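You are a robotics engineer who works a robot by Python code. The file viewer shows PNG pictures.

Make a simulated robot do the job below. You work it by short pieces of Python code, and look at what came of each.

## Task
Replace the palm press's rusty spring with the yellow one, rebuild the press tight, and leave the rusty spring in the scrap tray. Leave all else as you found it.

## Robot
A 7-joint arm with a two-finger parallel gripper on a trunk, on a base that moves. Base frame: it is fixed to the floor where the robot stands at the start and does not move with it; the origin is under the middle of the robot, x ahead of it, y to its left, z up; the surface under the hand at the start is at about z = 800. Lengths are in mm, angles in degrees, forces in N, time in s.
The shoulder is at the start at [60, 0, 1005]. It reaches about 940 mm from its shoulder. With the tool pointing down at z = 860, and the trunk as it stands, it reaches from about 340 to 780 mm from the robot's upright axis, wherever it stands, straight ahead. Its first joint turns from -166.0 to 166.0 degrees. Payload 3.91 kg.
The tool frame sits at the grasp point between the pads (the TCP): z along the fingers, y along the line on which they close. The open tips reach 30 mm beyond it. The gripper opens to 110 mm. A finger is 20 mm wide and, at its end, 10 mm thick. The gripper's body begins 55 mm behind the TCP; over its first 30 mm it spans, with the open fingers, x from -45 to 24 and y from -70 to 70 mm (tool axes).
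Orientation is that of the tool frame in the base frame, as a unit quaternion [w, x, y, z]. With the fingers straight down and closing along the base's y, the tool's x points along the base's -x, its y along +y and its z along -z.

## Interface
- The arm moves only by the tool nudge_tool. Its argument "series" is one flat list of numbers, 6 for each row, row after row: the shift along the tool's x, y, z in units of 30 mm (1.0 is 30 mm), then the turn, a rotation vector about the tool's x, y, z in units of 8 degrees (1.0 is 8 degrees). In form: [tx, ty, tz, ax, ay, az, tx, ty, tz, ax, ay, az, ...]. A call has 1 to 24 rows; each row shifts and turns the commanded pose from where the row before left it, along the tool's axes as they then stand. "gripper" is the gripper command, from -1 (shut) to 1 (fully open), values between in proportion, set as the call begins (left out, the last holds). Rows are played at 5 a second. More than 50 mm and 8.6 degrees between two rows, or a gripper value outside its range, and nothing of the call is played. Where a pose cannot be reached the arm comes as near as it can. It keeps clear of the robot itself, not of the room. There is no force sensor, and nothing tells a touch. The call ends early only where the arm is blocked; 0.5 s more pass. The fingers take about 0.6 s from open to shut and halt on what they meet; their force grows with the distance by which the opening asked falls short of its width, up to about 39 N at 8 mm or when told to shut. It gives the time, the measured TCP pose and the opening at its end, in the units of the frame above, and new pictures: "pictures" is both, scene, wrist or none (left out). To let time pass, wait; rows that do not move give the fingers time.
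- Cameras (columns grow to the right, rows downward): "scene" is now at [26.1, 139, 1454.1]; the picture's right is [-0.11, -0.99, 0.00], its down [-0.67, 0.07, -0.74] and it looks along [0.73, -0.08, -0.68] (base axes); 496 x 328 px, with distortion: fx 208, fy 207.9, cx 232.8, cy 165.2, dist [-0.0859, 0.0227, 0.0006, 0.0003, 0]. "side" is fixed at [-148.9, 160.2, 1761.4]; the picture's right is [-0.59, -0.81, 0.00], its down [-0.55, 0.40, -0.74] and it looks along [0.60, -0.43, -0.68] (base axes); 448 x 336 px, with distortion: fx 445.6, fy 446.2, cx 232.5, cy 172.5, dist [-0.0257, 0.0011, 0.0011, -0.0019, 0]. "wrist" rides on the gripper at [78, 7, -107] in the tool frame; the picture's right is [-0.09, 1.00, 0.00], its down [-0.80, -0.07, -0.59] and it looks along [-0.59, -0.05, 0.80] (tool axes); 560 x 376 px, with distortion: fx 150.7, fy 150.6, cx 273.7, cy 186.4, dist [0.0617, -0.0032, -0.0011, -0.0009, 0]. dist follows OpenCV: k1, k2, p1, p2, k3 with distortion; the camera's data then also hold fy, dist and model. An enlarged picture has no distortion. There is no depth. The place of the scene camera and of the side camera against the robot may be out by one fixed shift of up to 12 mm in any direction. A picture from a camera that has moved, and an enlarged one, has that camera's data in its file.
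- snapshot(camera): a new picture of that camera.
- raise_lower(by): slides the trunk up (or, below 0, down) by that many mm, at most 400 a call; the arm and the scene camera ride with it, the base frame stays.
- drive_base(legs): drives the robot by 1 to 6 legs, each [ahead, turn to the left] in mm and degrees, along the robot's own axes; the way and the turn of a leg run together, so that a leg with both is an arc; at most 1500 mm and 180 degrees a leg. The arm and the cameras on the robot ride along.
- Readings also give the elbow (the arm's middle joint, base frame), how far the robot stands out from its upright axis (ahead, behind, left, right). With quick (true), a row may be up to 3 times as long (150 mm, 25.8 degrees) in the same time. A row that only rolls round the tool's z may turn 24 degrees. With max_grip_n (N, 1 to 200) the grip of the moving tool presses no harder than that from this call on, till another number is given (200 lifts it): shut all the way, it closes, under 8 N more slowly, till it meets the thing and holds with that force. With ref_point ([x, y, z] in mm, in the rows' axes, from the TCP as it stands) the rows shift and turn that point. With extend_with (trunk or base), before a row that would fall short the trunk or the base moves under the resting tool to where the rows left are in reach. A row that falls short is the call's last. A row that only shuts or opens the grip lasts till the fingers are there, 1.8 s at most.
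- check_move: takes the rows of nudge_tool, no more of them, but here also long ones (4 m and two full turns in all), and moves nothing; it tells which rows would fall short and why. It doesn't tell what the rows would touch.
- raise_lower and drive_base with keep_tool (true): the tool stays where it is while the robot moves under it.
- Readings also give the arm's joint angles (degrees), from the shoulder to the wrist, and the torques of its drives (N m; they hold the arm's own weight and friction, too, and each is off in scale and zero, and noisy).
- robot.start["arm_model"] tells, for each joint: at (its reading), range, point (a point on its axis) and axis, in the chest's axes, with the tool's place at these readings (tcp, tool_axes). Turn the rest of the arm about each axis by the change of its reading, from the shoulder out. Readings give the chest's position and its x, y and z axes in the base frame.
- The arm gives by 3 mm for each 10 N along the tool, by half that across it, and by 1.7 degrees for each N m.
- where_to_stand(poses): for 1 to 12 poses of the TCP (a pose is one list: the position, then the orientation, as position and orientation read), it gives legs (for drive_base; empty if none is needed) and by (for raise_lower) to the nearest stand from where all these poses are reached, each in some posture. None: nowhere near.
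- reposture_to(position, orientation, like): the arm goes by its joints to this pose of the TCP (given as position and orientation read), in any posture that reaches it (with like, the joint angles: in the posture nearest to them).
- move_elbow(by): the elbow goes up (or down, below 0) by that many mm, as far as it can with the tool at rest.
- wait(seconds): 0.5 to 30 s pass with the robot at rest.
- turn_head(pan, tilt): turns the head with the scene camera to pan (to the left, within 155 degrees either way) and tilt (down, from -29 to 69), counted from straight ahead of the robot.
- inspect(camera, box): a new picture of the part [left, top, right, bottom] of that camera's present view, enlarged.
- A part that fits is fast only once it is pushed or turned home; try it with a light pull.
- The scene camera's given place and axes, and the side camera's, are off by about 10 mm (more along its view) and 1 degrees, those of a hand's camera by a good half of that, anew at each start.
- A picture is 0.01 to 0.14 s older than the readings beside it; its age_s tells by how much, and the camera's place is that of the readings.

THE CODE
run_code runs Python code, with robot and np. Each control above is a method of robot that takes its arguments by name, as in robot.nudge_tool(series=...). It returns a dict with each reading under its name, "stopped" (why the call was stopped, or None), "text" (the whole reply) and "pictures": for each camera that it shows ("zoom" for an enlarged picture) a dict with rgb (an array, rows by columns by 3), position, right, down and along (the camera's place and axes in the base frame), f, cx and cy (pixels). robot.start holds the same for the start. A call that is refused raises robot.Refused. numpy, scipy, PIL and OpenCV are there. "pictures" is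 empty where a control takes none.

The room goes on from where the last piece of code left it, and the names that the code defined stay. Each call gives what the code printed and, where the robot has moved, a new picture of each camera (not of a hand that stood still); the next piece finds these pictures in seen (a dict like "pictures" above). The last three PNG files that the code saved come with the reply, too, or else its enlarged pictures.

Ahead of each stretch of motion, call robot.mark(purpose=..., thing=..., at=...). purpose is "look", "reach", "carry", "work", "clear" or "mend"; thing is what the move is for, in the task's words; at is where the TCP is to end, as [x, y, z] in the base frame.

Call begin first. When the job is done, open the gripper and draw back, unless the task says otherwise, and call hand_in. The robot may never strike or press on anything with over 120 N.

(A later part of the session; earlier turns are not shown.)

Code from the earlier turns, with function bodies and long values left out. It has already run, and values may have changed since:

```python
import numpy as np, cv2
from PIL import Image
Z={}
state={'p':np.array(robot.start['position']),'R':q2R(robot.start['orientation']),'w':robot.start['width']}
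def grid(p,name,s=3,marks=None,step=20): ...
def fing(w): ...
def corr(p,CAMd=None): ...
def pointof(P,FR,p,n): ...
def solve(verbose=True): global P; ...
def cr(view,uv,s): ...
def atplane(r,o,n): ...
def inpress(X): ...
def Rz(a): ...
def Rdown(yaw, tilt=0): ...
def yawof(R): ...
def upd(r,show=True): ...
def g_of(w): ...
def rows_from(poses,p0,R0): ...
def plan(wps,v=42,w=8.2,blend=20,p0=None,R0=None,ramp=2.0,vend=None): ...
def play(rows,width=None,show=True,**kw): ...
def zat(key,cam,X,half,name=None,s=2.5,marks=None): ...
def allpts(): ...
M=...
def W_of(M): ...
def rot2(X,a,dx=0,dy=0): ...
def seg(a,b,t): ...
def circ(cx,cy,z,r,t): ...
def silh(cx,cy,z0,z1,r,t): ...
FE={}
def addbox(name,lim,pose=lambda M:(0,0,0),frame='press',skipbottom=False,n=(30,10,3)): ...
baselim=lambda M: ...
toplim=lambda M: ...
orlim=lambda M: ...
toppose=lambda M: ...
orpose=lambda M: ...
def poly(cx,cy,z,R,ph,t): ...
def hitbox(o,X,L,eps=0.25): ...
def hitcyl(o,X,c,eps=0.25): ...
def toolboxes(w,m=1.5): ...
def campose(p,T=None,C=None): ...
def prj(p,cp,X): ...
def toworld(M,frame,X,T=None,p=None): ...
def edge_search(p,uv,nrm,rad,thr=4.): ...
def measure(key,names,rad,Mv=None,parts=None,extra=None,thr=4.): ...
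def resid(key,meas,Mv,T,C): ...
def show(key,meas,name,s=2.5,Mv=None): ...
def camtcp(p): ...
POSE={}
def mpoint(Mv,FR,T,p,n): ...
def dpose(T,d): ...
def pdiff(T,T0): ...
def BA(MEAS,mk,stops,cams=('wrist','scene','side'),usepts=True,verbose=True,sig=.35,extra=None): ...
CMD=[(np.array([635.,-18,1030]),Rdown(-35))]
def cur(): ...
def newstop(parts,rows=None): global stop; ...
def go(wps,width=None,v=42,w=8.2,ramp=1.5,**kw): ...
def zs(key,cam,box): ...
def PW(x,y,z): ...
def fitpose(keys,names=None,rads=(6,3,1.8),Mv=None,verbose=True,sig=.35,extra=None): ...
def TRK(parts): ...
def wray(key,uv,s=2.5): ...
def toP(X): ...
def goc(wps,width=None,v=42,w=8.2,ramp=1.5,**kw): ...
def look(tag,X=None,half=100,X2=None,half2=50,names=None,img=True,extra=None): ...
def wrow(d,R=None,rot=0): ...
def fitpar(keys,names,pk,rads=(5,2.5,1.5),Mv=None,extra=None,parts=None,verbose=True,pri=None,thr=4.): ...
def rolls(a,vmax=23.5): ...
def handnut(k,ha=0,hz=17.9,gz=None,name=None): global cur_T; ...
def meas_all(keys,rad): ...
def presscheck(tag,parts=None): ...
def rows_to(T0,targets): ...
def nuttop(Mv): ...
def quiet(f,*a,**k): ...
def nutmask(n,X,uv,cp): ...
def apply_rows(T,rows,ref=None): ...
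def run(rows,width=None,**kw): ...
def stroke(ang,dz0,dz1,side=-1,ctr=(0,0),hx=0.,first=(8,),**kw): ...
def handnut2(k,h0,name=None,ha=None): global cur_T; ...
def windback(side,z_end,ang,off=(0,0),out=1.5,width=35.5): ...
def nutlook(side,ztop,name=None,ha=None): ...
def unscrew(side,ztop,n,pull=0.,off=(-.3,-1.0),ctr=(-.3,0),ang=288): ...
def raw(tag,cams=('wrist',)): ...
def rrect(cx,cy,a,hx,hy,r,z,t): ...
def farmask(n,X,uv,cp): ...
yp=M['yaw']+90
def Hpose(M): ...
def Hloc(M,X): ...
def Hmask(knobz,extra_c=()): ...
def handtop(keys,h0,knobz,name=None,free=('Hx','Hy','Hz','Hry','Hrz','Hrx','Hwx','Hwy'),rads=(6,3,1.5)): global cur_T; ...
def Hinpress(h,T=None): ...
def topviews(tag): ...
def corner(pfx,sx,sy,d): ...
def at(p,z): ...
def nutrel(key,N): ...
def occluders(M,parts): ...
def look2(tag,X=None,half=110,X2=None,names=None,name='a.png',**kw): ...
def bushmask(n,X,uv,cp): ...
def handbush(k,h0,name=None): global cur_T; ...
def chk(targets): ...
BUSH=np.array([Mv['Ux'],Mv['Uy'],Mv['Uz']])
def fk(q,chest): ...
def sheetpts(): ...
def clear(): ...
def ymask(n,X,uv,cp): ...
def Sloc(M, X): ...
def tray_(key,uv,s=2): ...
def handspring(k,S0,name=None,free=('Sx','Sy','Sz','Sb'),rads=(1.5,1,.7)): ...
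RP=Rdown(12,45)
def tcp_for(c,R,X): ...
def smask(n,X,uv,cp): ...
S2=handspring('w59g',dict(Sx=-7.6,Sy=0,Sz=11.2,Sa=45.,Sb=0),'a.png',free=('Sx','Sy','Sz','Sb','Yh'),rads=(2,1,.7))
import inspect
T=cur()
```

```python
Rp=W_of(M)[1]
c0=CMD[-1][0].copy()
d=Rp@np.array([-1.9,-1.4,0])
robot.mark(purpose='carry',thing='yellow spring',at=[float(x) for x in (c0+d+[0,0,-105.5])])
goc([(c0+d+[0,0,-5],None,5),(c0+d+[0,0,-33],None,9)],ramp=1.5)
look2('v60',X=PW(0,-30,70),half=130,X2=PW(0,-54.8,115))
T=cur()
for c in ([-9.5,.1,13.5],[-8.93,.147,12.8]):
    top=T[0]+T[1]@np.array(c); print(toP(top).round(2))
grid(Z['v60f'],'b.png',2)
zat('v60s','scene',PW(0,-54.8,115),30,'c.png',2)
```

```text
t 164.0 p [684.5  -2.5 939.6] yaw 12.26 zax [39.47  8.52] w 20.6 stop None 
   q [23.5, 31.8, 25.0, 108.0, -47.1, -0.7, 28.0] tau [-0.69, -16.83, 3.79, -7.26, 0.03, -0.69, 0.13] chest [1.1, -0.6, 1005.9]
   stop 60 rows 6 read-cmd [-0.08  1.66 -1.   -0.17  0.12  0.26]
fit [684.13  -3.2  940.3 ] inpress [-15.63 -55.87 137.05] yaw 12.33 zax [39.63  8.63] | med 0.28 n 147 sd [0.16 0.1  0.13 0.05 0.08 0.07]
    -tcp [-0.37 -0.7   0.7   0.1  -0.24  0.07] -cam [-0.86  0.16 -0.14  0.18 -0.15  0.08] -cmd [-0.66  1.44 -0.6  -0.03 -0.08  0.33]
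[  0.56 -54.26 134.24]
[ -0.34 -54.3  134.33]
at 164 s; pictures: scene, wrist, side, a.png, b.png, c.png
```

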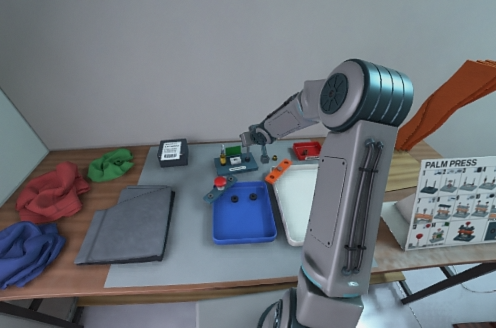

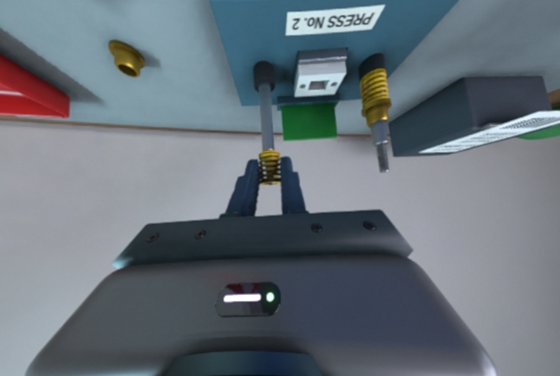

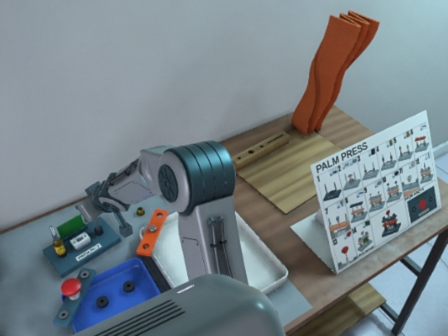

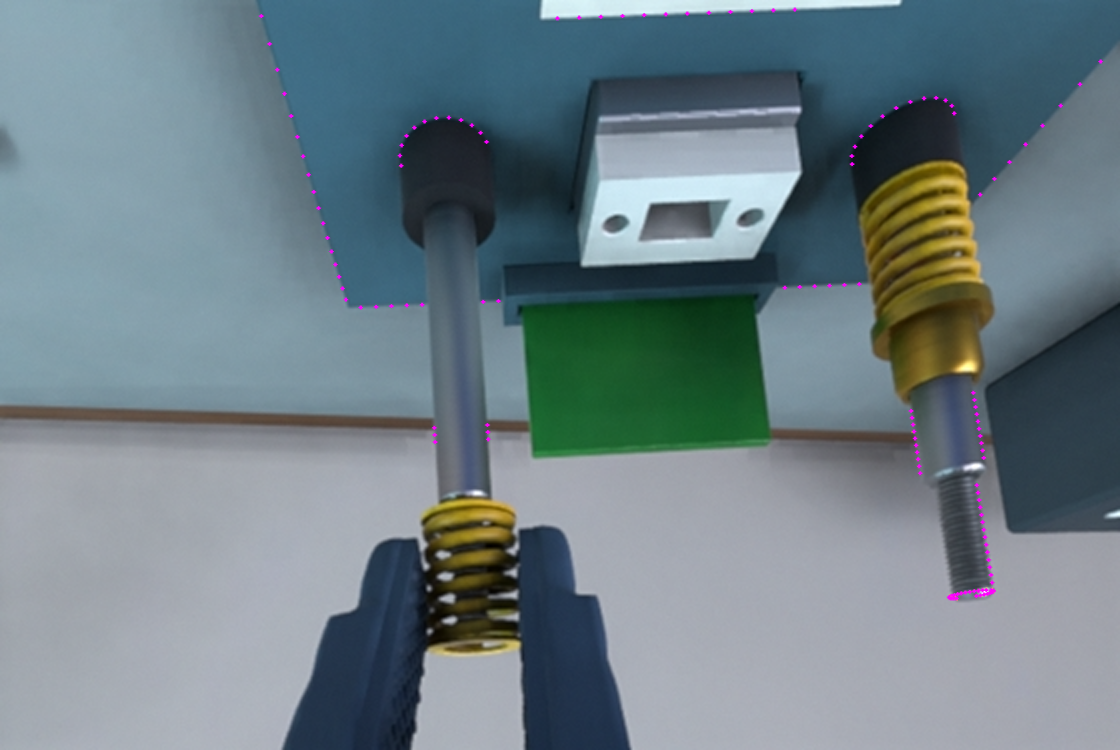

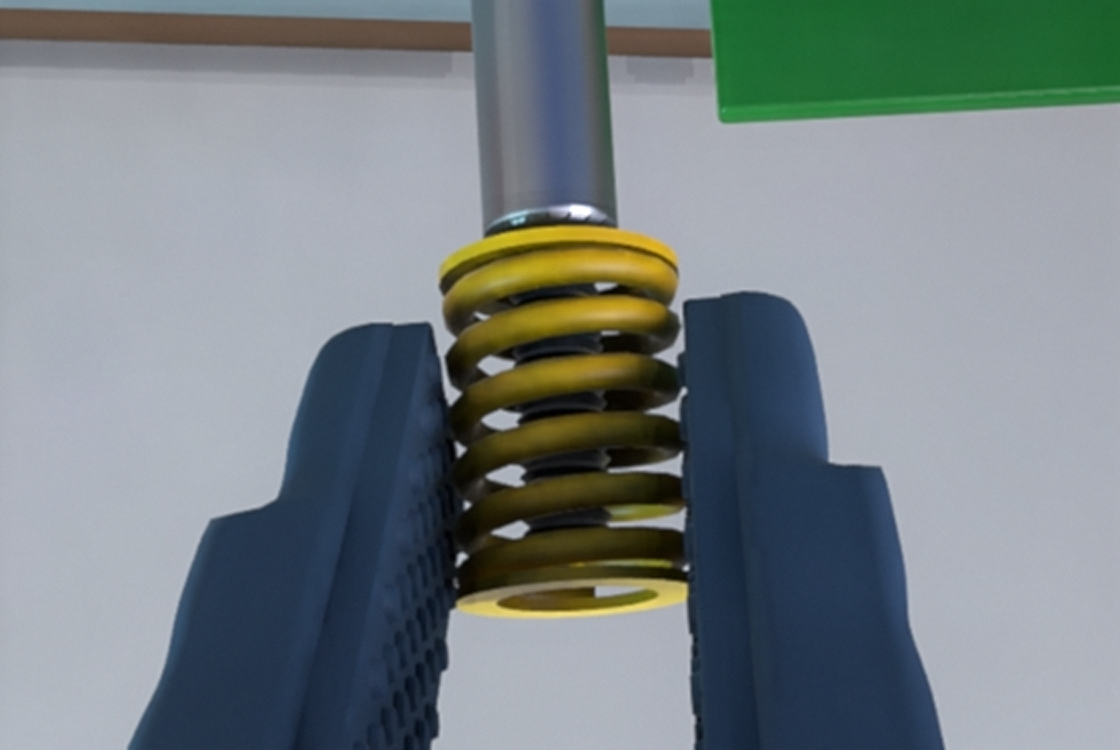

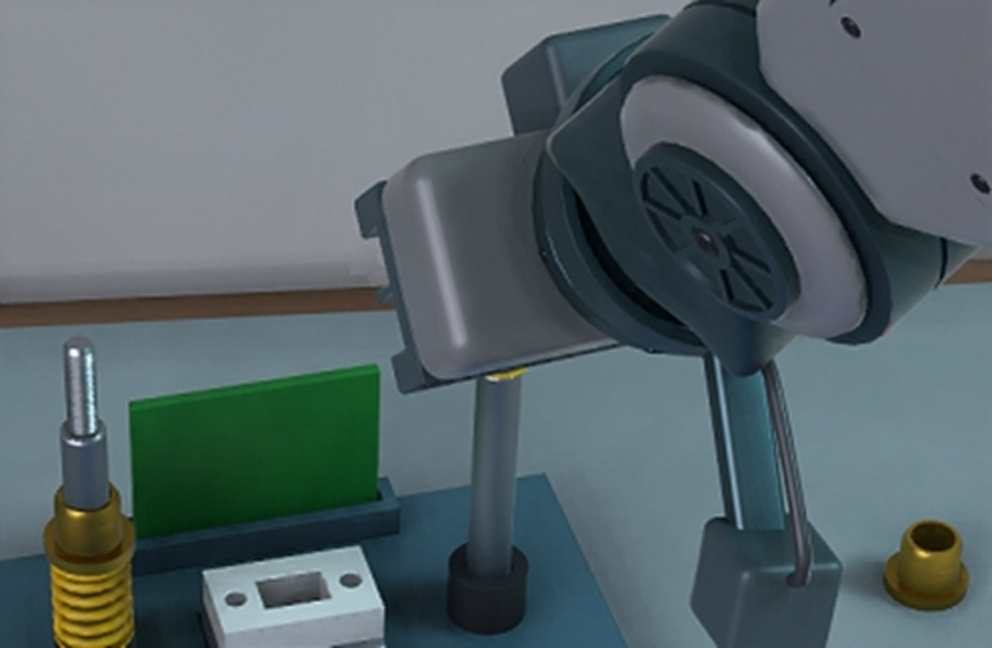

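```python
c0=CMD[-1][0].copy()
d=Rp@np.array([-0.4,-0.8,0])
goc([(c0+d+[0,0,-1],None,1.2),(c0+d+[0,0,-12],None,4)],ramp=1.0)
look2('v61',X=PW(0,-30,70),half=130,X2=PW(0,-54.8,105))
T=cur()
for c in ([-9.5,.1,13.5],[-8.93,.147,12.8]):
    top=T[0]+T[1]@np.array(c); print(toP(top).round(2))
grid(Z['v61f'],'b.png',2)
print(handspring('v61f',S2))
```

```text
t 165.3 p [684.5  -3.6 937.8] yaw 12.30 zax [40.32  8.71] w 20.6 stop None 
   q [21.4, 31.6, 21.8, 108.6, -46.4, -3.6, 27.9] tau [-0.32, -6.71, 0.87, 1.7, -0.09, 2.19, 0.08] chest [0.1, 0.6, 1006.6]
   stop 61 rows 5 read-cmd [ 0.41  1.56  9.47  0.09 -1.07  0.28]
fit [683.65  -4.52 938.86] inpress [-16.27 -57.12 135.61] yaw 12.41 zax [40.4   8.87] | med 0.33 n 151 sd [0.17 0.1  0.13 0.05 0.08 0.08]
    -tcp [-0.85 -0.92  1.06  0.13 -0.14  0.1 ] -cam [-1.73 -0.38 -0.32  0.17 -0.1   0.15] -cmd [-0.85  0.96  9.96  0.24 -1.19  0.41]
[ -0.03 -55.49 133.12]
[ -0.93 -55.52 133.2 ]
    Sx=-9.40(0.04) Sy=0.09(0.03) Sz=13.47(0.07) Sb=-0.10(0.10) | med 0.19 n 120
{'Sx': -9.398418096174407, 'Sy': 0.08816811065607774, 'Sz': 13.469636458845866, 'Sa': 45.0, 'Sb': -0.0967561089230384}
at 165 s; pictures: scene, wrist, side, a.png, b.png
```

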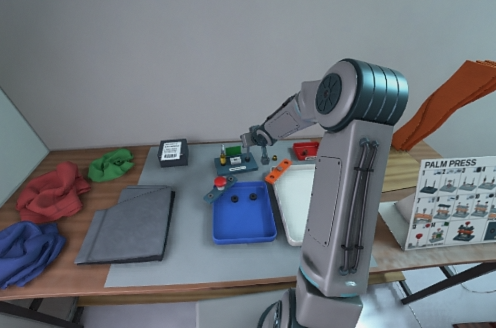

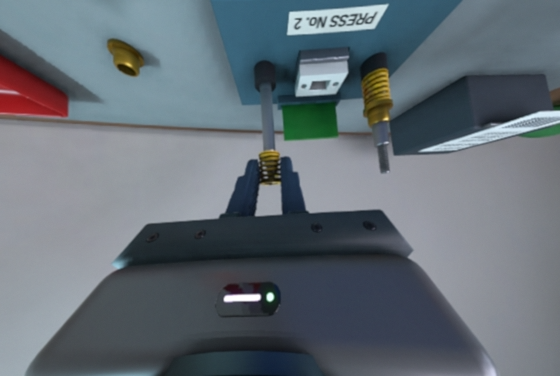

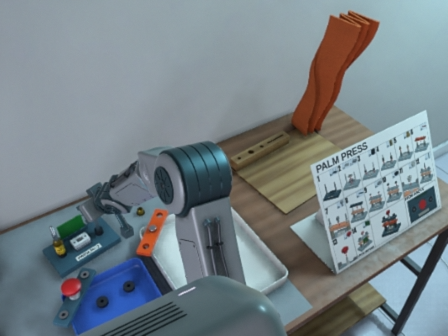

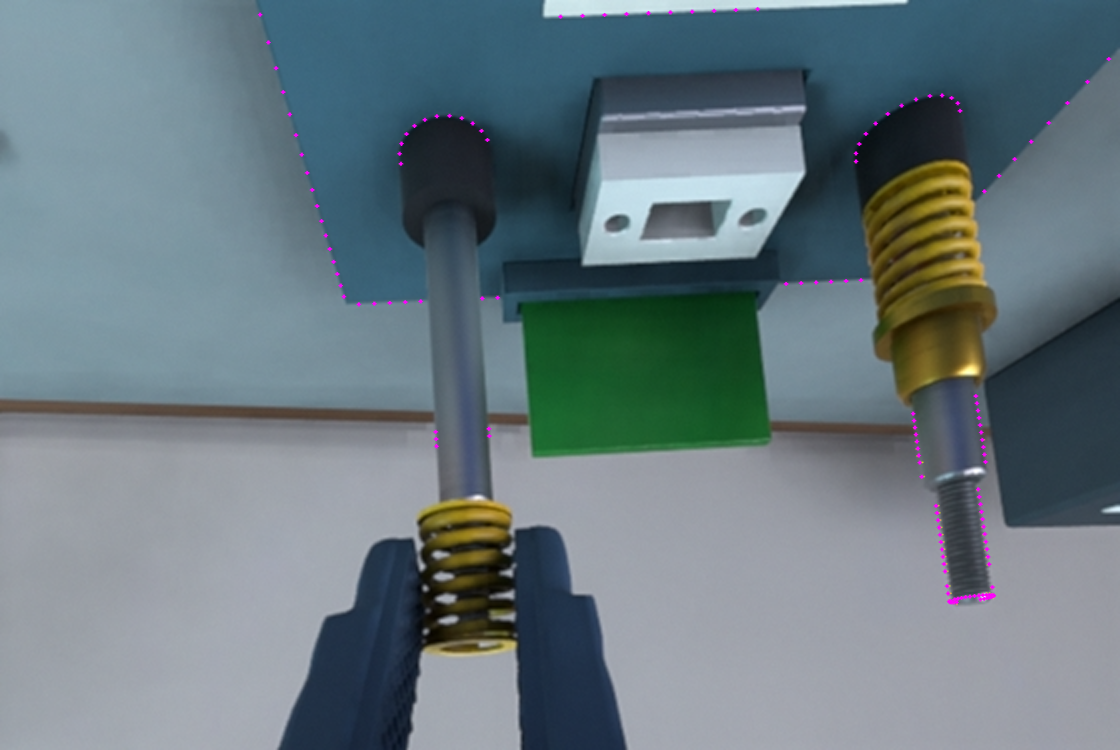

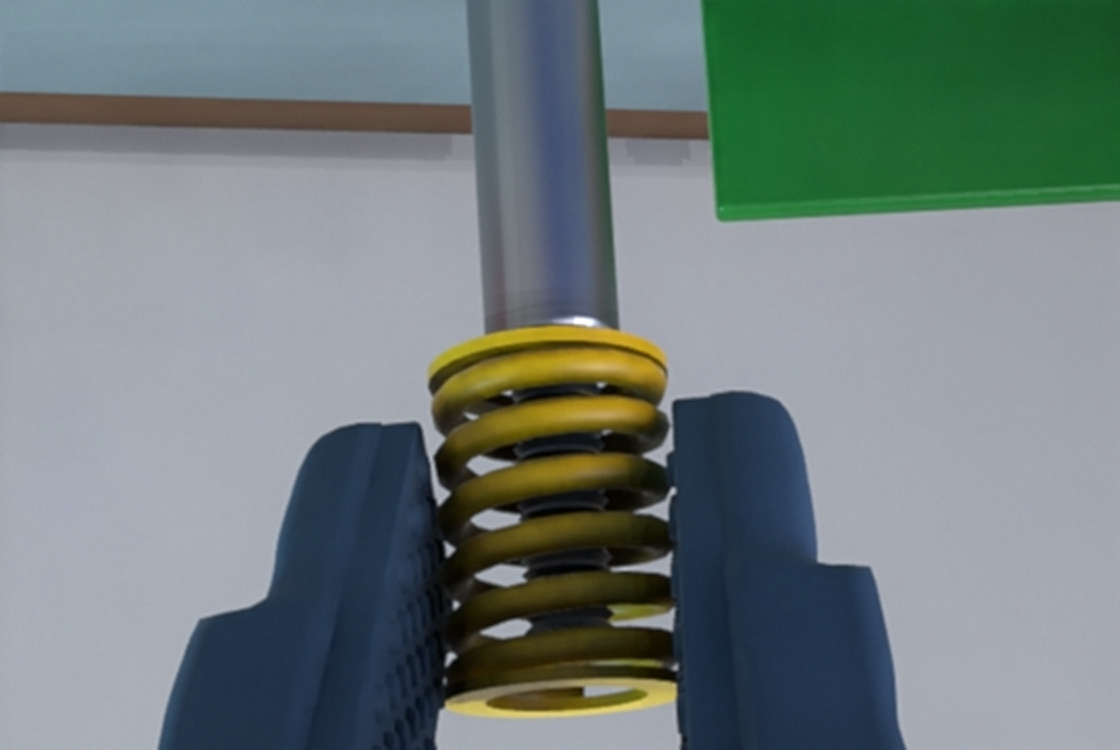

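```python
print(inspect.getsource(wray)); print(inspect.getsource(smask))
zat('v61L','wrist',PW(0,54.8,48),46,'a.png',2)
zat('v61s','scene',PW(0,-54.8,100),21,'b.png',2)
p=Z['v59w']; print(p['rgb'].shape,p['f'])
# overlay candidate circles of the shoulder on the hover picture
def overlay(key,circles,name,box=None,s=2):
    p=Z[key]; c=corr(p) if False else None
    img=cv2.resize(p['rgb'],None,fx=s,fy=s,interpolation=cv2.INTER_CUBIC)
    return img
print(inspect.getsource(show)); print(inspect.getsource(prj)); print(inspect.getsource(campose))
print([ (k) for k in FE.keys()])
```

```text
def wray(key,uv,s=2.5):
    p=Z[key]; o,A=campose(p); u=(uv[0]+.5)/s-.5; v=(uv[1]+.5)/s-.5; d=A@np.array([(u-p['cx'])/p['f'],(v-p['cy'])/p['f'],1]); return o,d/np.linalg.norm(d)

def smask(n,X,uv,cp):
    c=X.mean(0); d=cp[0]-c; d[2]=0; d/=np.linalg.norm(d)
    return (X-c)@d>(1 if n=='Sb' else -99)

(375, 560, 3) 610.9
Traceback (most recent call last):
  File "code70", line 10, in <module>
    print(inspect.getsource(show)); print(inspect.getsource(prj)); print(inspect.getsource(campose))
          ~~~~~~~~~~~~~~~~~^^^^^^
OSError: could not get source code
at 165 s; pictures: a.png, b.png
```

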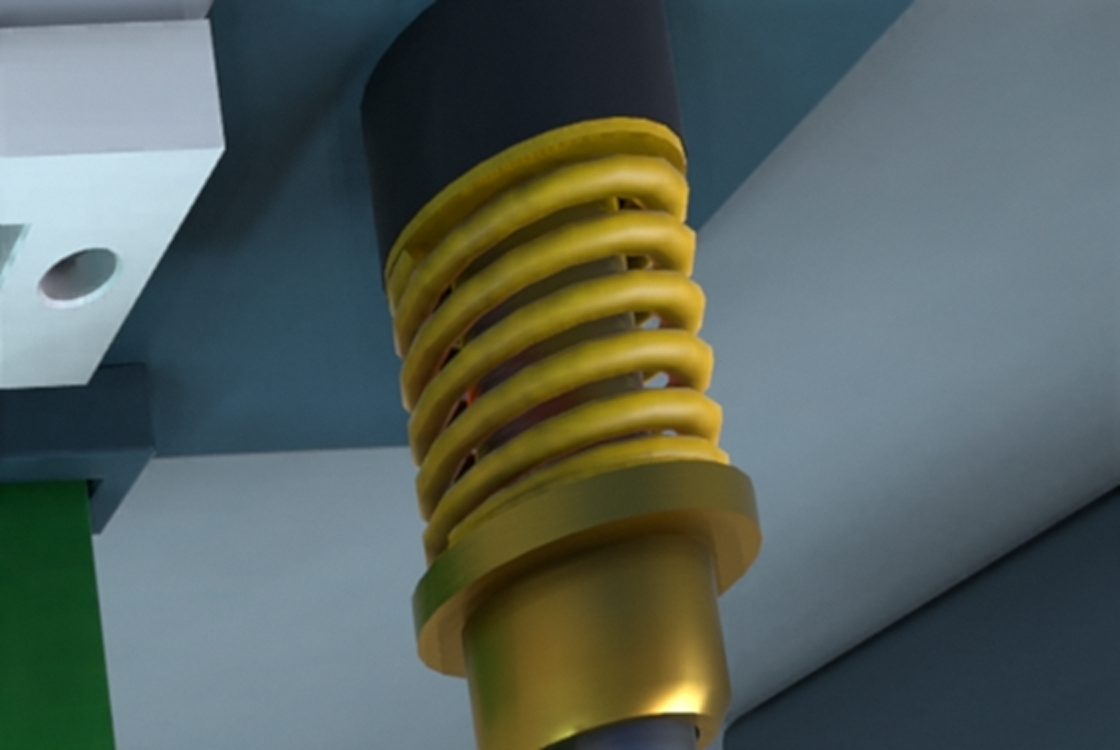

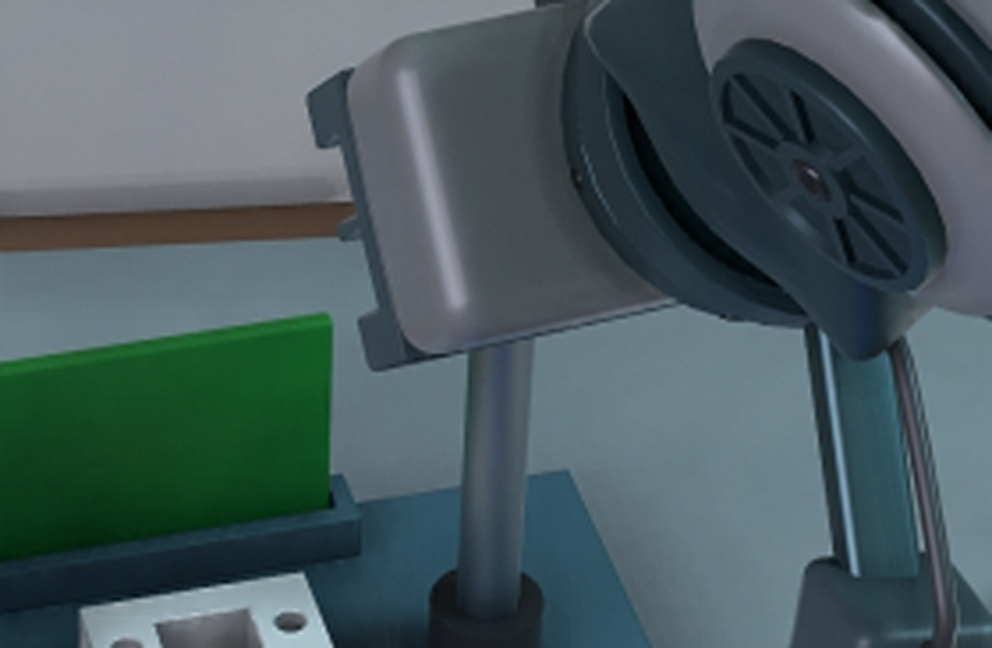

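```python
def tang(key,uv,axis_p,s=2):
    # signed horizontal distance of the ray from a vertical axis, and press z at closest approach
    o,d=wray(key,uv,s); o=toP(o); d=Rp.T@d
    t=((np.array(axis_p)-o[:2])@d[:2])/(d[:2]@d[:2]); X=o+t*d
    n=np.array([-d[1],d[0]])/np.linalg.norm(d[:2]); return round(float((X[:2]-axis_p)@n),2), round(float(X[2]),1)
aL_=(0,54.82); aR_=(0,-54.82)
for uv in [(386,278),(688,172),(394,330),(689,195),(401,385),(696,250),(410,435),(706,305),(417,490),(714,362),(723,420),(361,105),(679,125),(414,605),(761,520)]:
    print(uv,tang('v61L',uv,aL_))
def oncyl(key,uv,axis_p,r,s=2):
    o,d=wray(key,uv,s); o=toP(o); d=Rp.T@d; e=o[:2]-np.array(axis_p); A=d[:2]@d[:2];B=e@d[:2];C=e@e-r*r
    t=(-B-np.sqrt(B*B-A*C))/A; return (o+t*d).round(2)
def onPz(key,uv,z,s=2):
    o,d=wray(key,uv,s); o=toP(o); d=Rp.T@d; return (o+(z-o[2])/d[2]*d).round(2)
print('chamfer low 59',oncyl('v59w',(545,176.5),aR_,5.95),'60',oncyl('v60f',(551,205),aR_,5.95),'61',oncyl('v61f',(553,316),aR_,5.95))
for z in (102,102.4,103,103.5): print(z,'spring near bottom edge',onPz('v61f',(549,325),z))
print('cam',toP(campose(Z['v61f'])[0]))
def crop(key,box,name,s=6):
    im=Z[key]['rgb'][box[1]:box[3],box[0]:box[2]]; im=cv2.resize(im,None,fx=s,fy=s,interpolation=cv2.INTER_CUBIC); Image.fromarray(im).save(name)
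crop('v61f',(200,130,350,220),'a.png',7); crop('v59w',(220,60,340,140),'b.png',8)
```

```text
(386, 278) (-10.58, 32.9)
(688, 172) (10.82, 35.1)
(394, 330) (-10.49, 37.8)
(689, 195) (10.67, 37.0)
(401, 385) (-10.51, 43.0)
(696, 250) (10.59, 41.8)
(410, 435) (-10.34, 47.7)
(706, 305) (10.69, 46.6)
(417, 490) (-10.36, 52.8)
(714, 362) (10.66, 51.5)
(723, 420) (10.67, 56.5)
(361, 105) (-10.74, 16.2)
(679, 125) (10.7, 30.9)
(414, 605) (-11.67, 62.9)
(761, 520) (12.05, 65.7)
chamfer low 59 [ -5.94 -54.52 101.97] 60 [ -5.94 -54.54 101.41] 61 [ -5.95 -54.66 101.23]
102 spring near bottom edge [ -5.96 -55.05 102.  ]
102.4 spring near bottom edge [ -7.09 -55.06 102.4 ]
103 spring near bottom edge [ -8.78 -55.07 103.  ]
103.5 spring near bottom edge [-10.19 -55.09 103.5 ]
cam [-144.9831566   -56.34658987  151.32876145]
at 165 s; pictures: a.png, b.png
```

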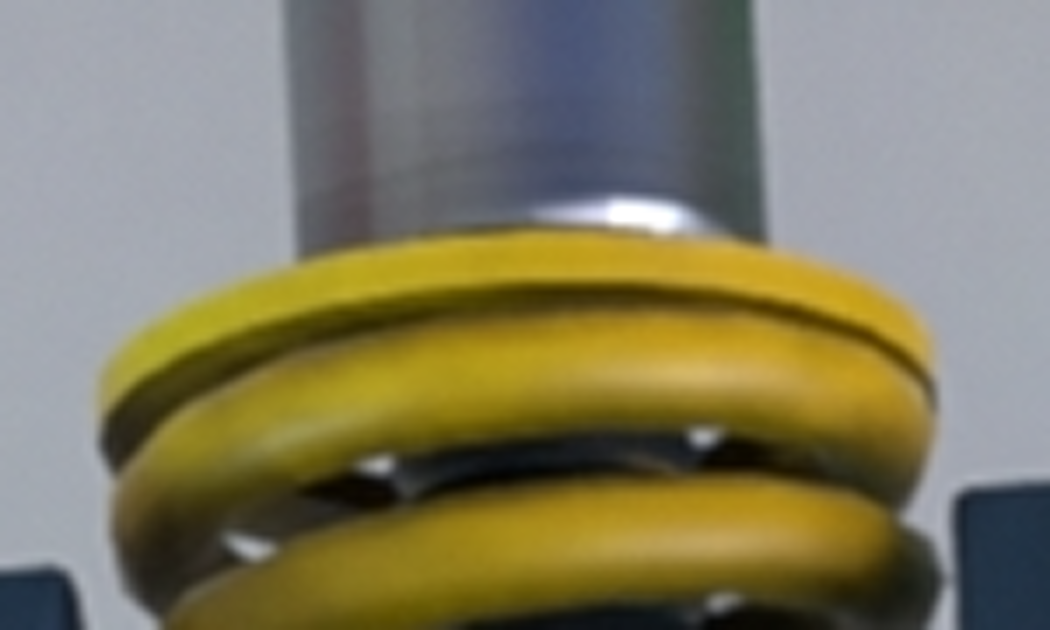

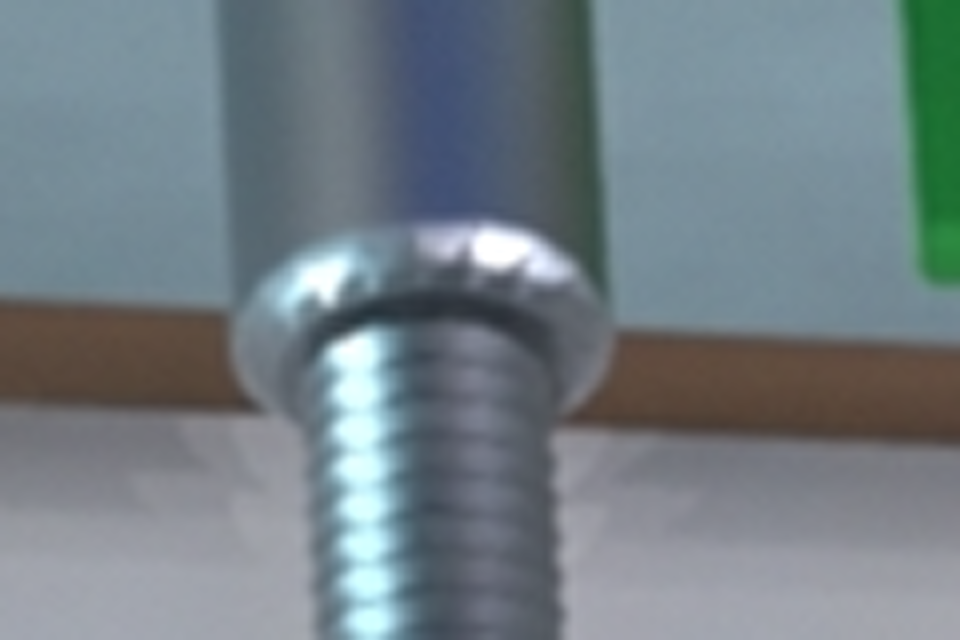

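```python
for uv in [(98,395),(937,365)]:
    q=((uv[0]+.5)/7-.5+200,(uv[1]+.5)/7-.5+130); print(tang('v61f',q,aR_,1))
for uv in [(298,255),(768,240)]:
    q=((uv[0]+.5)/7-.5+200,(uv[1]+.5)/7-.5+130); print('post',tang('v61f',q,aR_,1))
for k in ('v60f','v61f'):
  for ro,ri,hh in ((10.6,6.87,29.6),(10.7,6.93,29.85)):
    Mv,me=fitpar([k],['So','Si','Sb'],['Sx','Sy','Sz','Sb','Yh'],rads=(1.5,1,.7),extra=smask,Mv=dict(M,**dict(S2,Sx=-10.5,Sz=15),thz=0.,Yro=ro,Yri=ri,Yh=hh),parts={'nospringL','nospringR'})
    T=POSE[Z[k]['stop']]
    b=T[0]+T[1]@Sloc(Mv,np.array([[0,0,Mv['Yh']]]))[0]; t_=T[0]+T[1]@Sloc(Mv,np.array([[0,0,0.]]))[0]
    print(k,ro,'top',toP(t_).round(2),'bottom',toP(b).round(2))
show('v61f',me['v61f'],'a.png',2,Mv)
```

```text
(-11.02, 103.8)
(9.96, 104.3)
post (-5.84, 100.3)
post (5.96, 100.6)
    Sx=-9.87(0.24) Sy=0.01(0.04) Sz=14.11(0.32) Sb=-0.08(0.10) Yh=29.44(0.10) | med 0.16 n 122
v60f 10.6 top [  1.26 -54.28 134.07] bottom [  1.29 -54.27 104.62]
    Sx=-10.68(0.24) Sy=-0.11(0.04) Sz=15.20(0.33) Sb=-0.08(0.10) Yh=29.72(0.10) | med 0.16 n 121
v60f 10.7 top [  2.61 -54.28 133.87] bottom [  2.64 -54.27 104.15]
    Sx=-9.80(0.24) Sy=0.04(0.04) Sz=14.01(0.32) Sb=-0.09(0.10) Yh=29.39(0.10) | med 0.14 n 120
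v61f 10.6 top [  0.55 -55.49 132.99] bottom [  1.17 -55.41 103.6 ]
    Sx=-10.57(0.25) Sy=-0.08(0.04) Sz=15.06(0.34) Sb=-0.10(0.11) Yh=29.65(0.10) | med 0.14 n 119
v61f 10.7 top [  1.85 -55.49 132.82] bottom [  2.47 -55.4  103.18]
at 165 s; pictures: a.png
```

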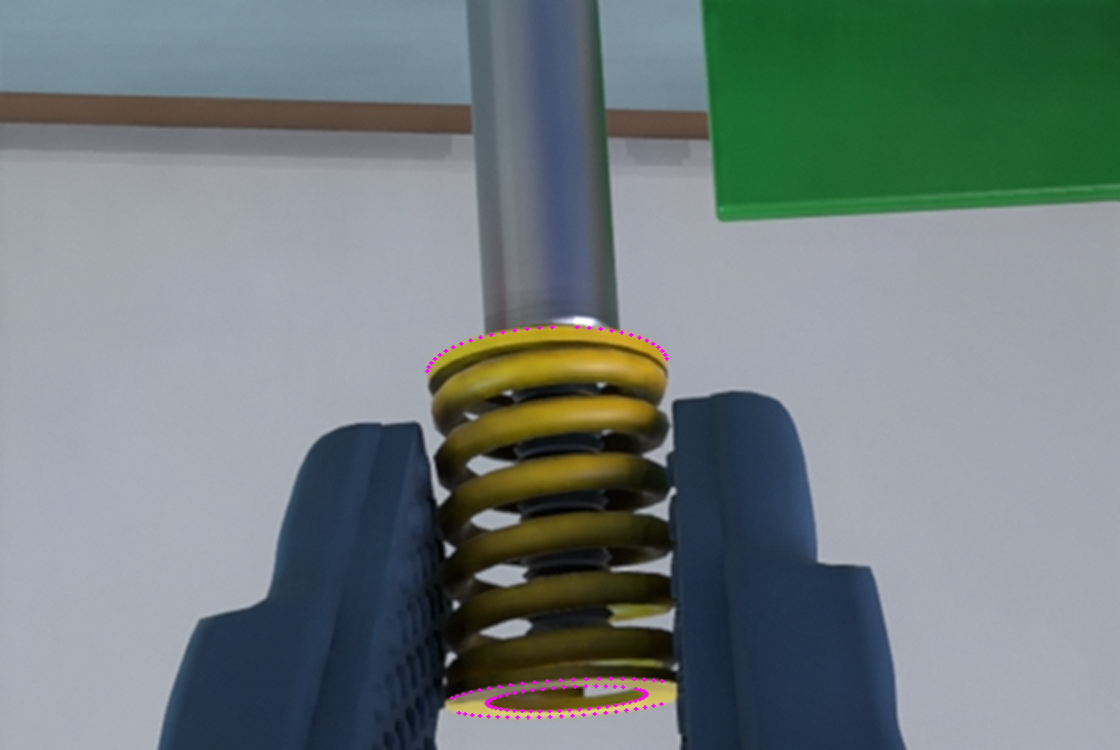

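```python
M.update(Yro=10.7,Yri=6.93,Yh=29.7); SPc=np.array([-10.62,-0.1,15.13])
c0=CMD[-1][0].copy()
d=Rp@np.array([-2.4,0.45,0])
robot.mark(purpose='mend',thing='yellow spring',at=[float(x) for x in (c0+d+[0,0,4])])
goc([(c0+[0,0,10],None,5),(c0+d+[0,0,10],None,1.2),(c0+d+[0,0,4],None,2.5)],ramp=0.8)
look2('v62',X=PW(0,-30,70),half=130,X2=PW(0,-54.8,105))
T=cur(); top=T[0]+T[1]@SPc; print(toP(top).round(2))
grid(Z['v62f'],'b.png',2)
```

```text
t 167.1 p [681.1  -4.5 932.4] yaw 12.26 zax [39.55  8.52] w 20.6 stop None 
   q [21.6, 31.8, 22.3, 108.9, -46.4, -2.6, 27.8] tau [-0.56, -17.53, 3.49, -6.8, 0.06, -0.76, 0.08] chest [-0.3, -0.9, 1005.5]
   stop 62 rows 8 read-cmd [ 0.14  1.25 -0.16 -0.09  0.13  0.22]
fit [681.02  -4.16 932.64] inpress [-18.83 -56.44 129.38] yaw 12.25 zax [39.6   8.57] | med 0.33 n 148 sd [0.17 0.16 0.14 0.07 0.09 0.08]
    -tcp [-0.08  0.34  0.24  0.07 -0.07 -0.  ] -cam [-2.35 -0.61 -0.67  0.02 -0.21  0.07] -cmd [-1.04  1.17 -0.27 -0.05 -0.01  0.25]
[ -0.69 -54.88 126.19]
at 167 s; pictures: scene, wrist, side, a.png, b.png
```

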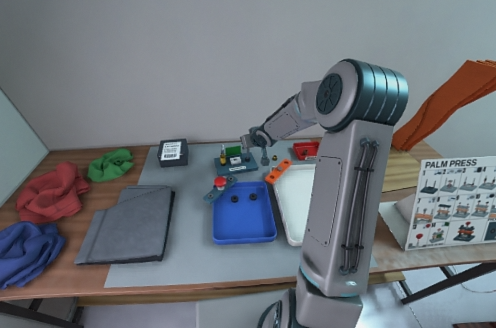

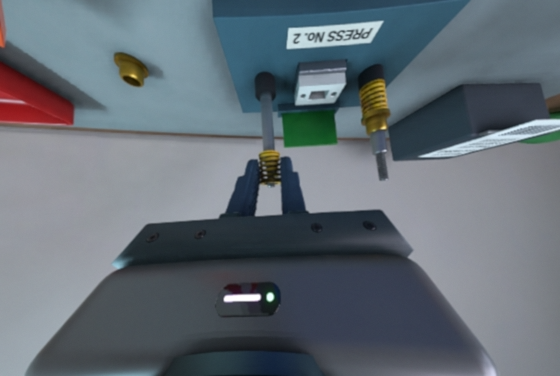

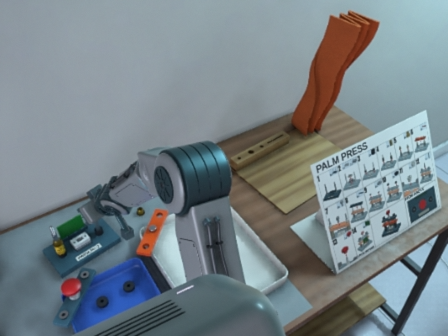

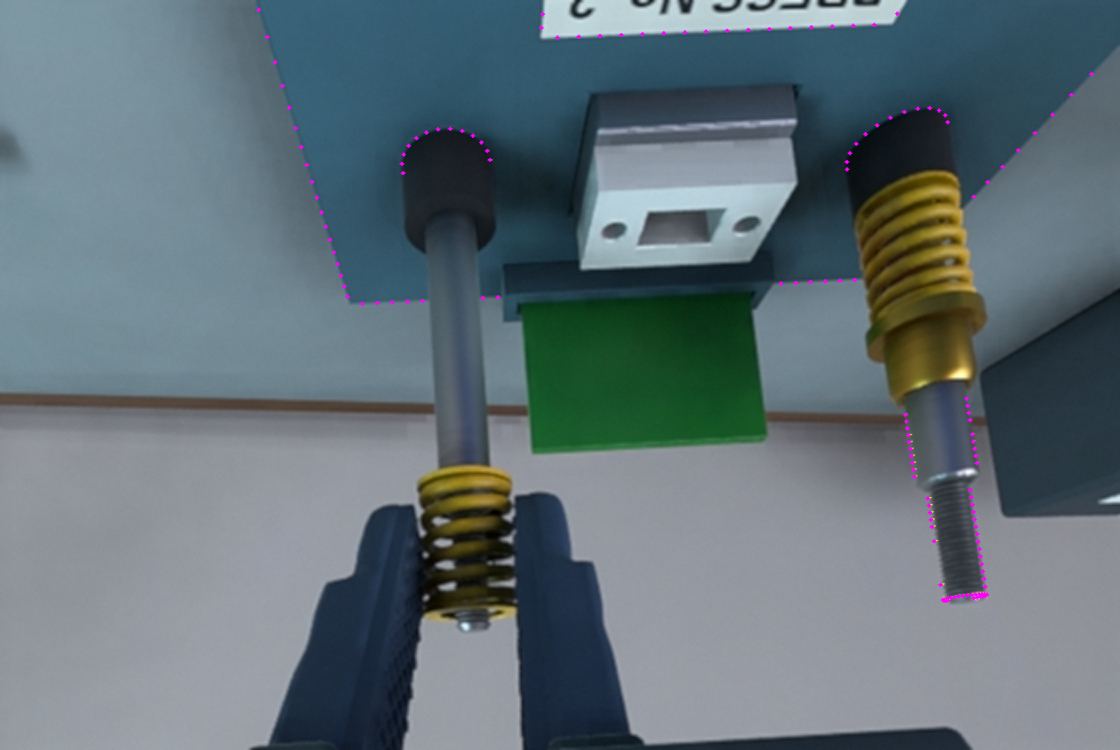

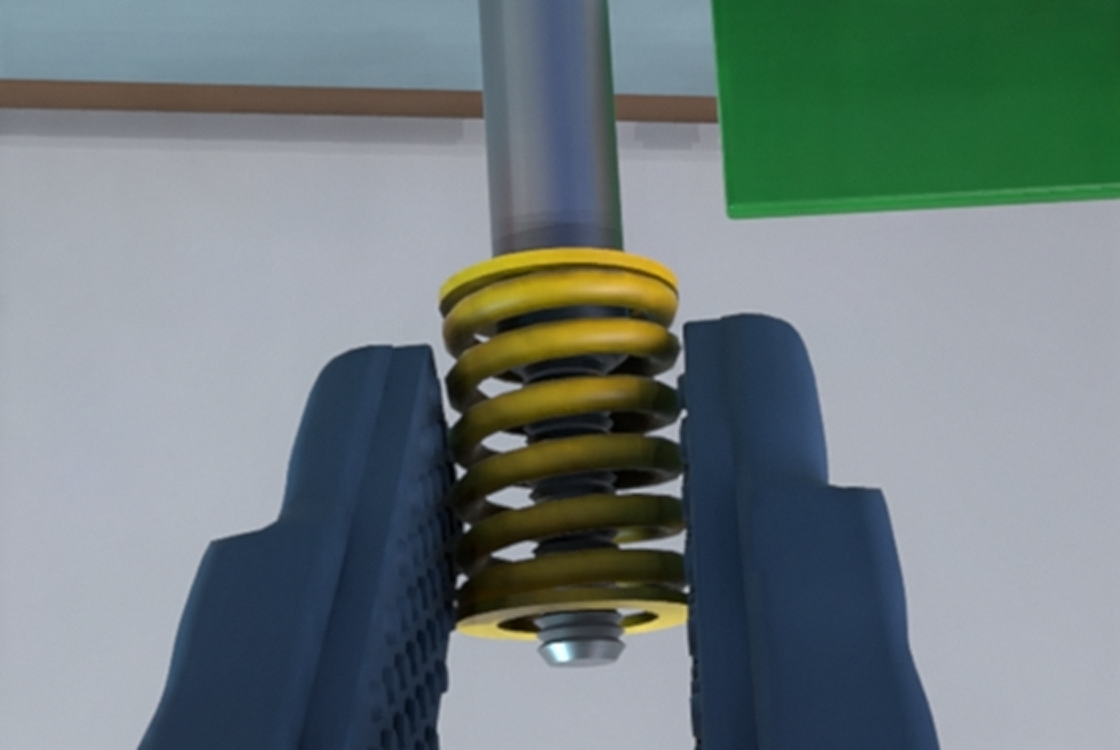

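```python
c0=CMD[-1][0].copy()
d=Rp@np.array([0.4,0.0,0])
robot.mark(purpose='carry',thing='yellow spring',at=[float(x) for x in (c0+d+[0,0,-62.3])])
goc([(c0+d+[0,0,-56],None,13),(c0+d+[0,0,-62.3],None,4)],ramp=1.5)
look2('v63',X=PW(0,-20,45),half=150,X2=PW(0,-54.8,50))
T=cur(); top=T[0]+T[1]@SPc; print(toP(top).round(2))
grid(Z['v63f'],'b.png',2)
```

```text
t 168.9 p [681.9  -4.1 870.6] yaw 12.26 zax [39.55  8.52] w 20.6 stop None 
   q [10.2, 36.9, 7.6, 110.0, -39.5, -12.8, 23.7] tau [-0.77, -18.06, 2.37, -6.53, 0.1, -0.77, 0.06] chest [-0.2, -0.9, 1005.5]
   stop 63 rows 8 read-cmd [-0.47  1.47  0.25 -0.07  0.04  0.22]
fit [681.17  -4.19 871.49] inpress [-18.69 -56.49  68.23] yaw 12.27 zax [39.55  8.57] | med 0.20 n 173 sd [0.11 0.07 0.07 0.04 0.07 0.06]
    -tcp [-0.73 -0.09  0.89  0.06  0.    0.01] -cam [-0.97 -0.76  0.14 -0.03  0.04  0.07] -cmd [-1.29  1.09  0.89 -0.06  0.06  0.27]
[ -0.55 -54.92  65.02]
at 169 s; pictures: scene, wrist, side, a.png, b.png
```

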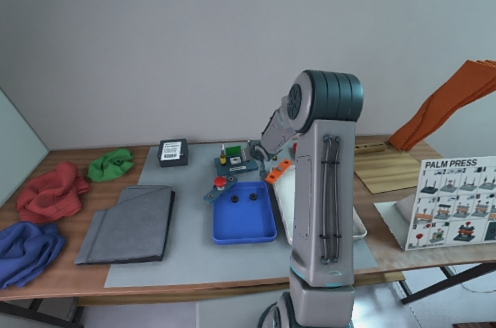

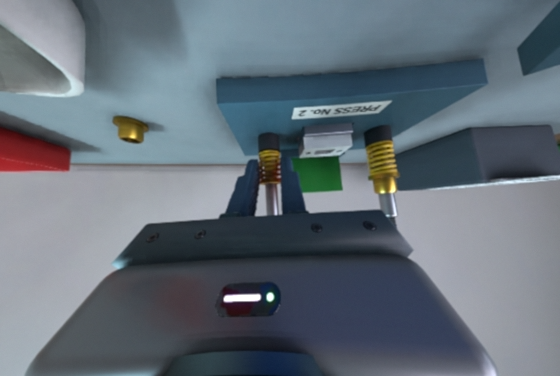

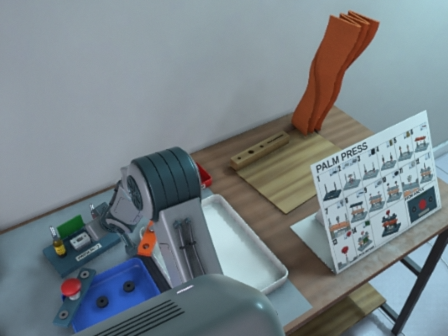

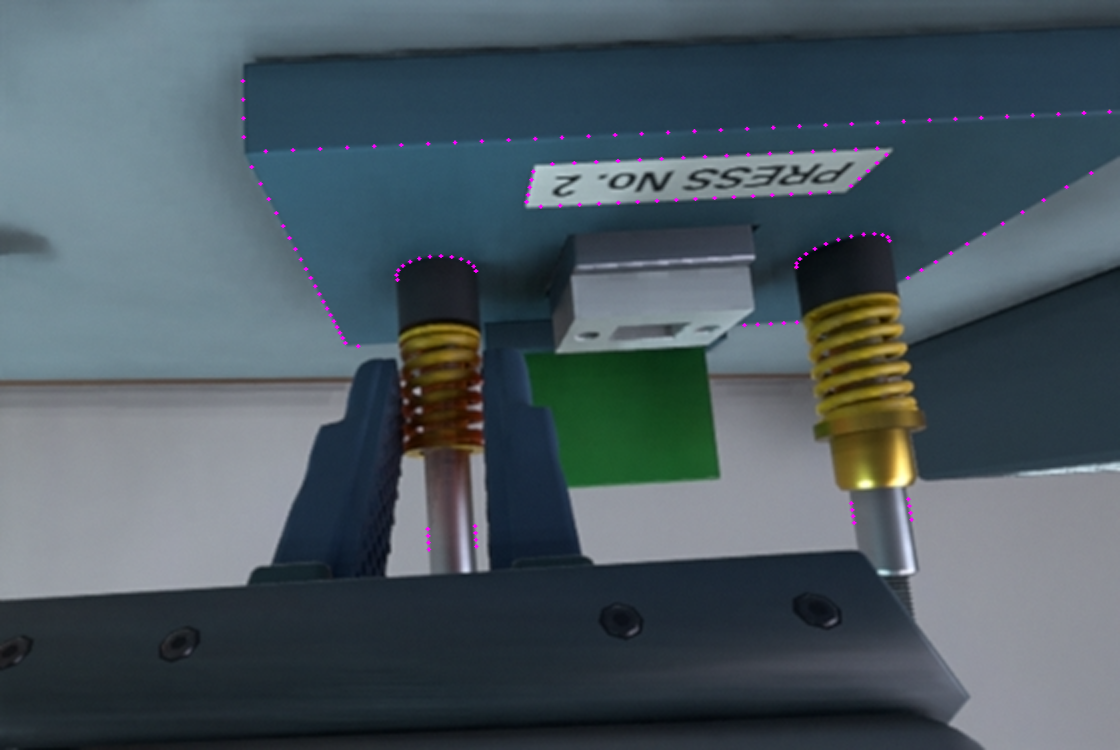

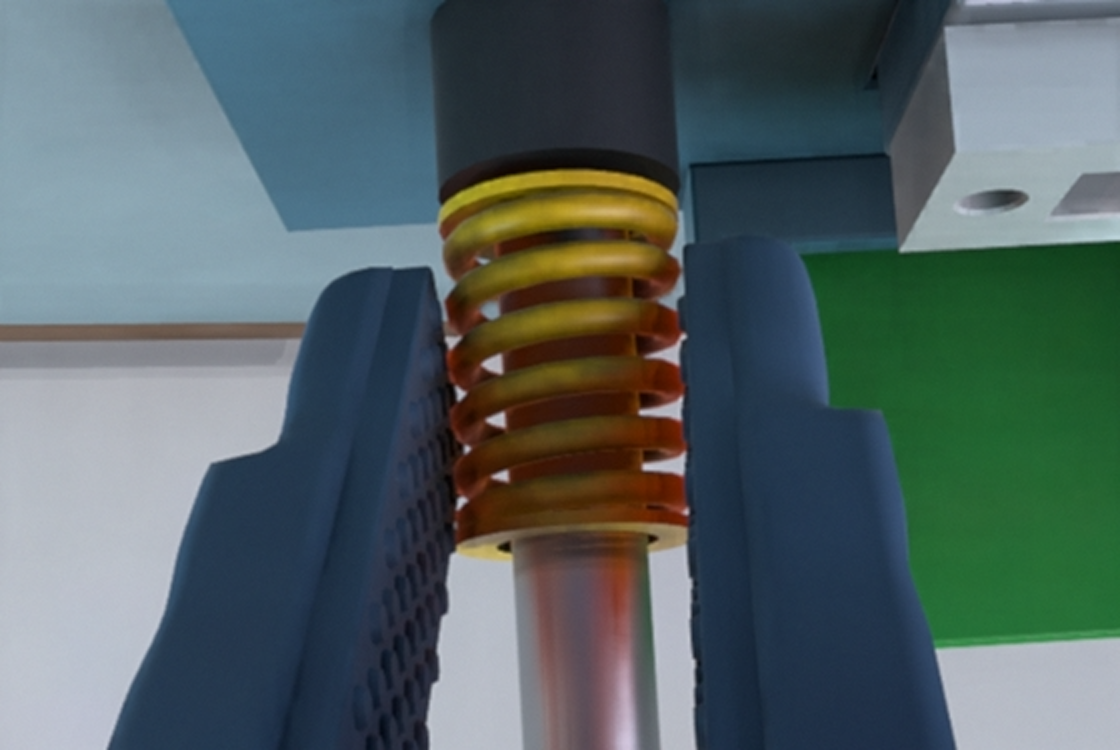

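```python
c0=CMD[-1][0].copy()
goc([(c0+[0,0,-2.4],None,2.4)],ramp=0.5)
T=cur(); print('top',toP(T[0]+T[1]@SPc).round(2))
def toolpts(w):
    P=[]
    def box(xr,yr,zr,st=5):
        xs=np.linspace(*xr,max(2,int((xr[1]-xr[0])/st)+1));ys=np.linspace(*yr,max(2,int((yr[1]-yr[0])/st)+1));zs_=np.linspace(*zr,max(2,int((zr[1]-zr[0])/st)+1))
        P.append(np.array(np.meshgrid(xs,ys,zs_)).reshape(3,-1).T)
    for s in(1,-1):
        box((-10,10),sorted((s*w/2,s*(w/2+10))),(12,30),3); box((-12,12),sorted((s*w/2,s*(w/2+22))),(-55,12),3)
    box((-45,24),(-70,70),(-125,-55),6); box((55,105),(-18,32),(-140,-88),6)
    return np.vstack(P)
def postclear(poses,w,top=129.6):
    TP=toolpts(w); out=[]
    for p,R in poses:
        X=toP(TP@R.T+p); m=1e9
        for u in(54.82,-54.82):
            dr=np.maximum(np.hypot(X[:,0],X[:,1]-u)-np.where(X[:,2]<67,12,np.where(X[:,2]<103,6,4)),0); dz=np.maximum(X[:,2]-top,0); m=min(m,np.hypot(dr,dz).min())
        out.append((round(m,1),round((TP@R.T+p)[:,2].min())))
    return out
c0=CMD[-1][0].copy(); RB=Rdown(yp)
gB=np.array([716.5,-130.8,838.2])
print(BUSH,yp)
wpsB=[(c0-RP[:,2]*42,None,20),(np.array([672,-70,915.]),Rdown(45,25),30),(at(gB,885),RB,30),(at(gB,846),RB,20),(gB,RB,6)]
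poses=plan(wpsB,42,8.2,p0=CMD[-1][0],R0=CMD[-1][1],ramp=1.5); print(len(poses)); print(postclear(poses,32))
print(chk([(w[0],RP if w[1] is None else w[1]) for w in wpsB]))
```

```text
t 169.5 p [680.7  -3.3 868.4] yaw 12.25 zax [39.62  8.53] w 20.6 stop None 
   q [9.9, 37.2, 7.2, 110.0, -39.1, -13.3, 23.5] tau [0.64, -15.93, 1.52, -4.74, 0.02, -0.18, 0.04] chest [-0.5, -0.9, 1005.6]
   stop 64 rows 2 read-cmd [-1.02  1.53  0.63 -0.06 -0.07  0.27]
top [ -0.23 -54.52  62.4 ]
[ 716.46796035 -130.77003013  800.94443583] 96.99813874115594
19
[(2.6, 845), (5.1, 857), (15.1, 868), (15.6, 872), (18.4, 875), (24.8, 878), (33.5, 881), (42.7, 881), (51.1, 877), (60.4, 873), (66.4, 869), (69.1, 865), (73.1, 861), (78.0, 858), (81.7, 850), (82.7, 834), (80.7, 818), (80.7, 810), (80.7, 808)]
every row is in reach
at 170 s; pictures: scene, wrist, side
```

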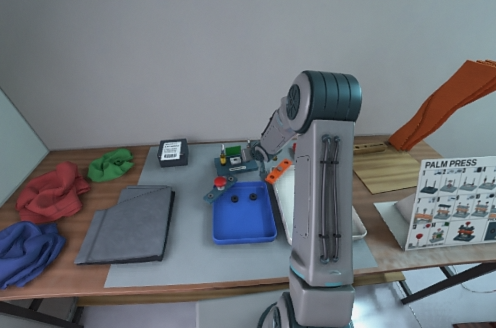

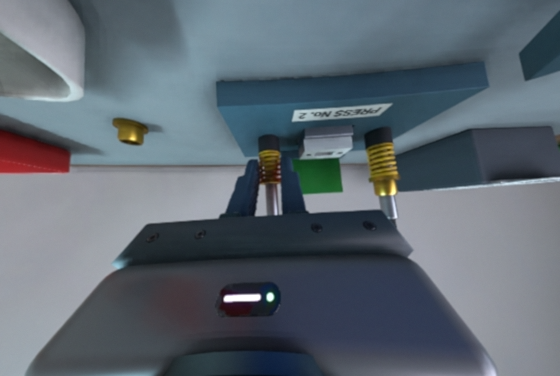

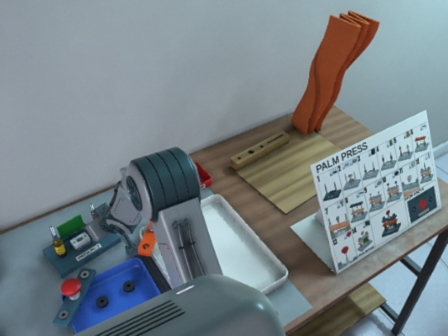

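```python
robot.mark(purpose='clear',thing='yellow spring',at=[float(x) for x in wpsB[0][0]])
state['held']=[]; state['parts']={'nobushR'}
run([[0]*6,[0]*6],width=31)
print(state['w'])
robot.mark(purpose='reach',thing='brass bush',at=[float(x) for x in gB])
goc(wpsB,ramp=1.5)
zat('v66f','wrist',np.array([716.5,-130.8,812]),50,'b.png',2)
look2('v66',X=PW(0,-40,40),half=120,X2=np.array([716.5,-130.8,812]))
grid(Z['v66f'],'b.png',2)
```

```text
t 170.3 p [680.3  -5.  866.4] yaw 12.25 zax [39.62  8.53] w 31.6 stop None 
   q [9.8, 37.3, 7.0, 110.2, -39.0, -13.7, 23.3] tau [-0.46, -18.76, 2.27, -6.32, -0.01, -0.64, 0.1] chest [-0.2, -1.0, 1005.5]
   stop 65 rows 2 read-cmd [-1.61  0.15 -1.07 -0.04 -0.09  0.26]
31.6
t 174.6 p [ 716.1 -131.4  837.7] yaw 96.97 zax [-0.08 -0.09] w 31.6 stop None 
   q [37.6, 74.4, 67.0, 60.1, -64.7, 78.9, -80.2] tau [0.21, -23.67, 8.46, -3.25, -0.1, -0.01, 0.15] chest [-0.2, -1.0, 1005.3]
   stop 66 rows 19 read-cmd [-0.46  0.05 -0.9  -0.11  0.01 -0.05]
numpy/_core/fromnumeric.py:3860: RuntimeWarning: Mean of empty slice.
  return _methods._mean(a, axis=axis, dtype=dtype,
numpy/_core/_methods.py:144: RuntimeWarning: invalid value encountered in scalar divide
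  ret = ret.dtype.type(ret / rcount)
fit [ 716.04 -130.75  837.3 ] inpress [   0.51 -186.35   34.04] yaw 96.95 zax [-0.01 -0.11] | med nan n 0 sd [0.71 0.71 0.71 0.14 0.14 0.14]
    -tcp [-0.06  0.65 -0.4  -0.03 -0.07 -0.02] -cam [ 0.18 -0.86  0.29  0.03  0.07  0.02] -cmd [-0.46  0.05 -0.9  -0.11  0.01 -0.05]
at 175 s; pictures: scene, wrist, side, a.png, b.png
```

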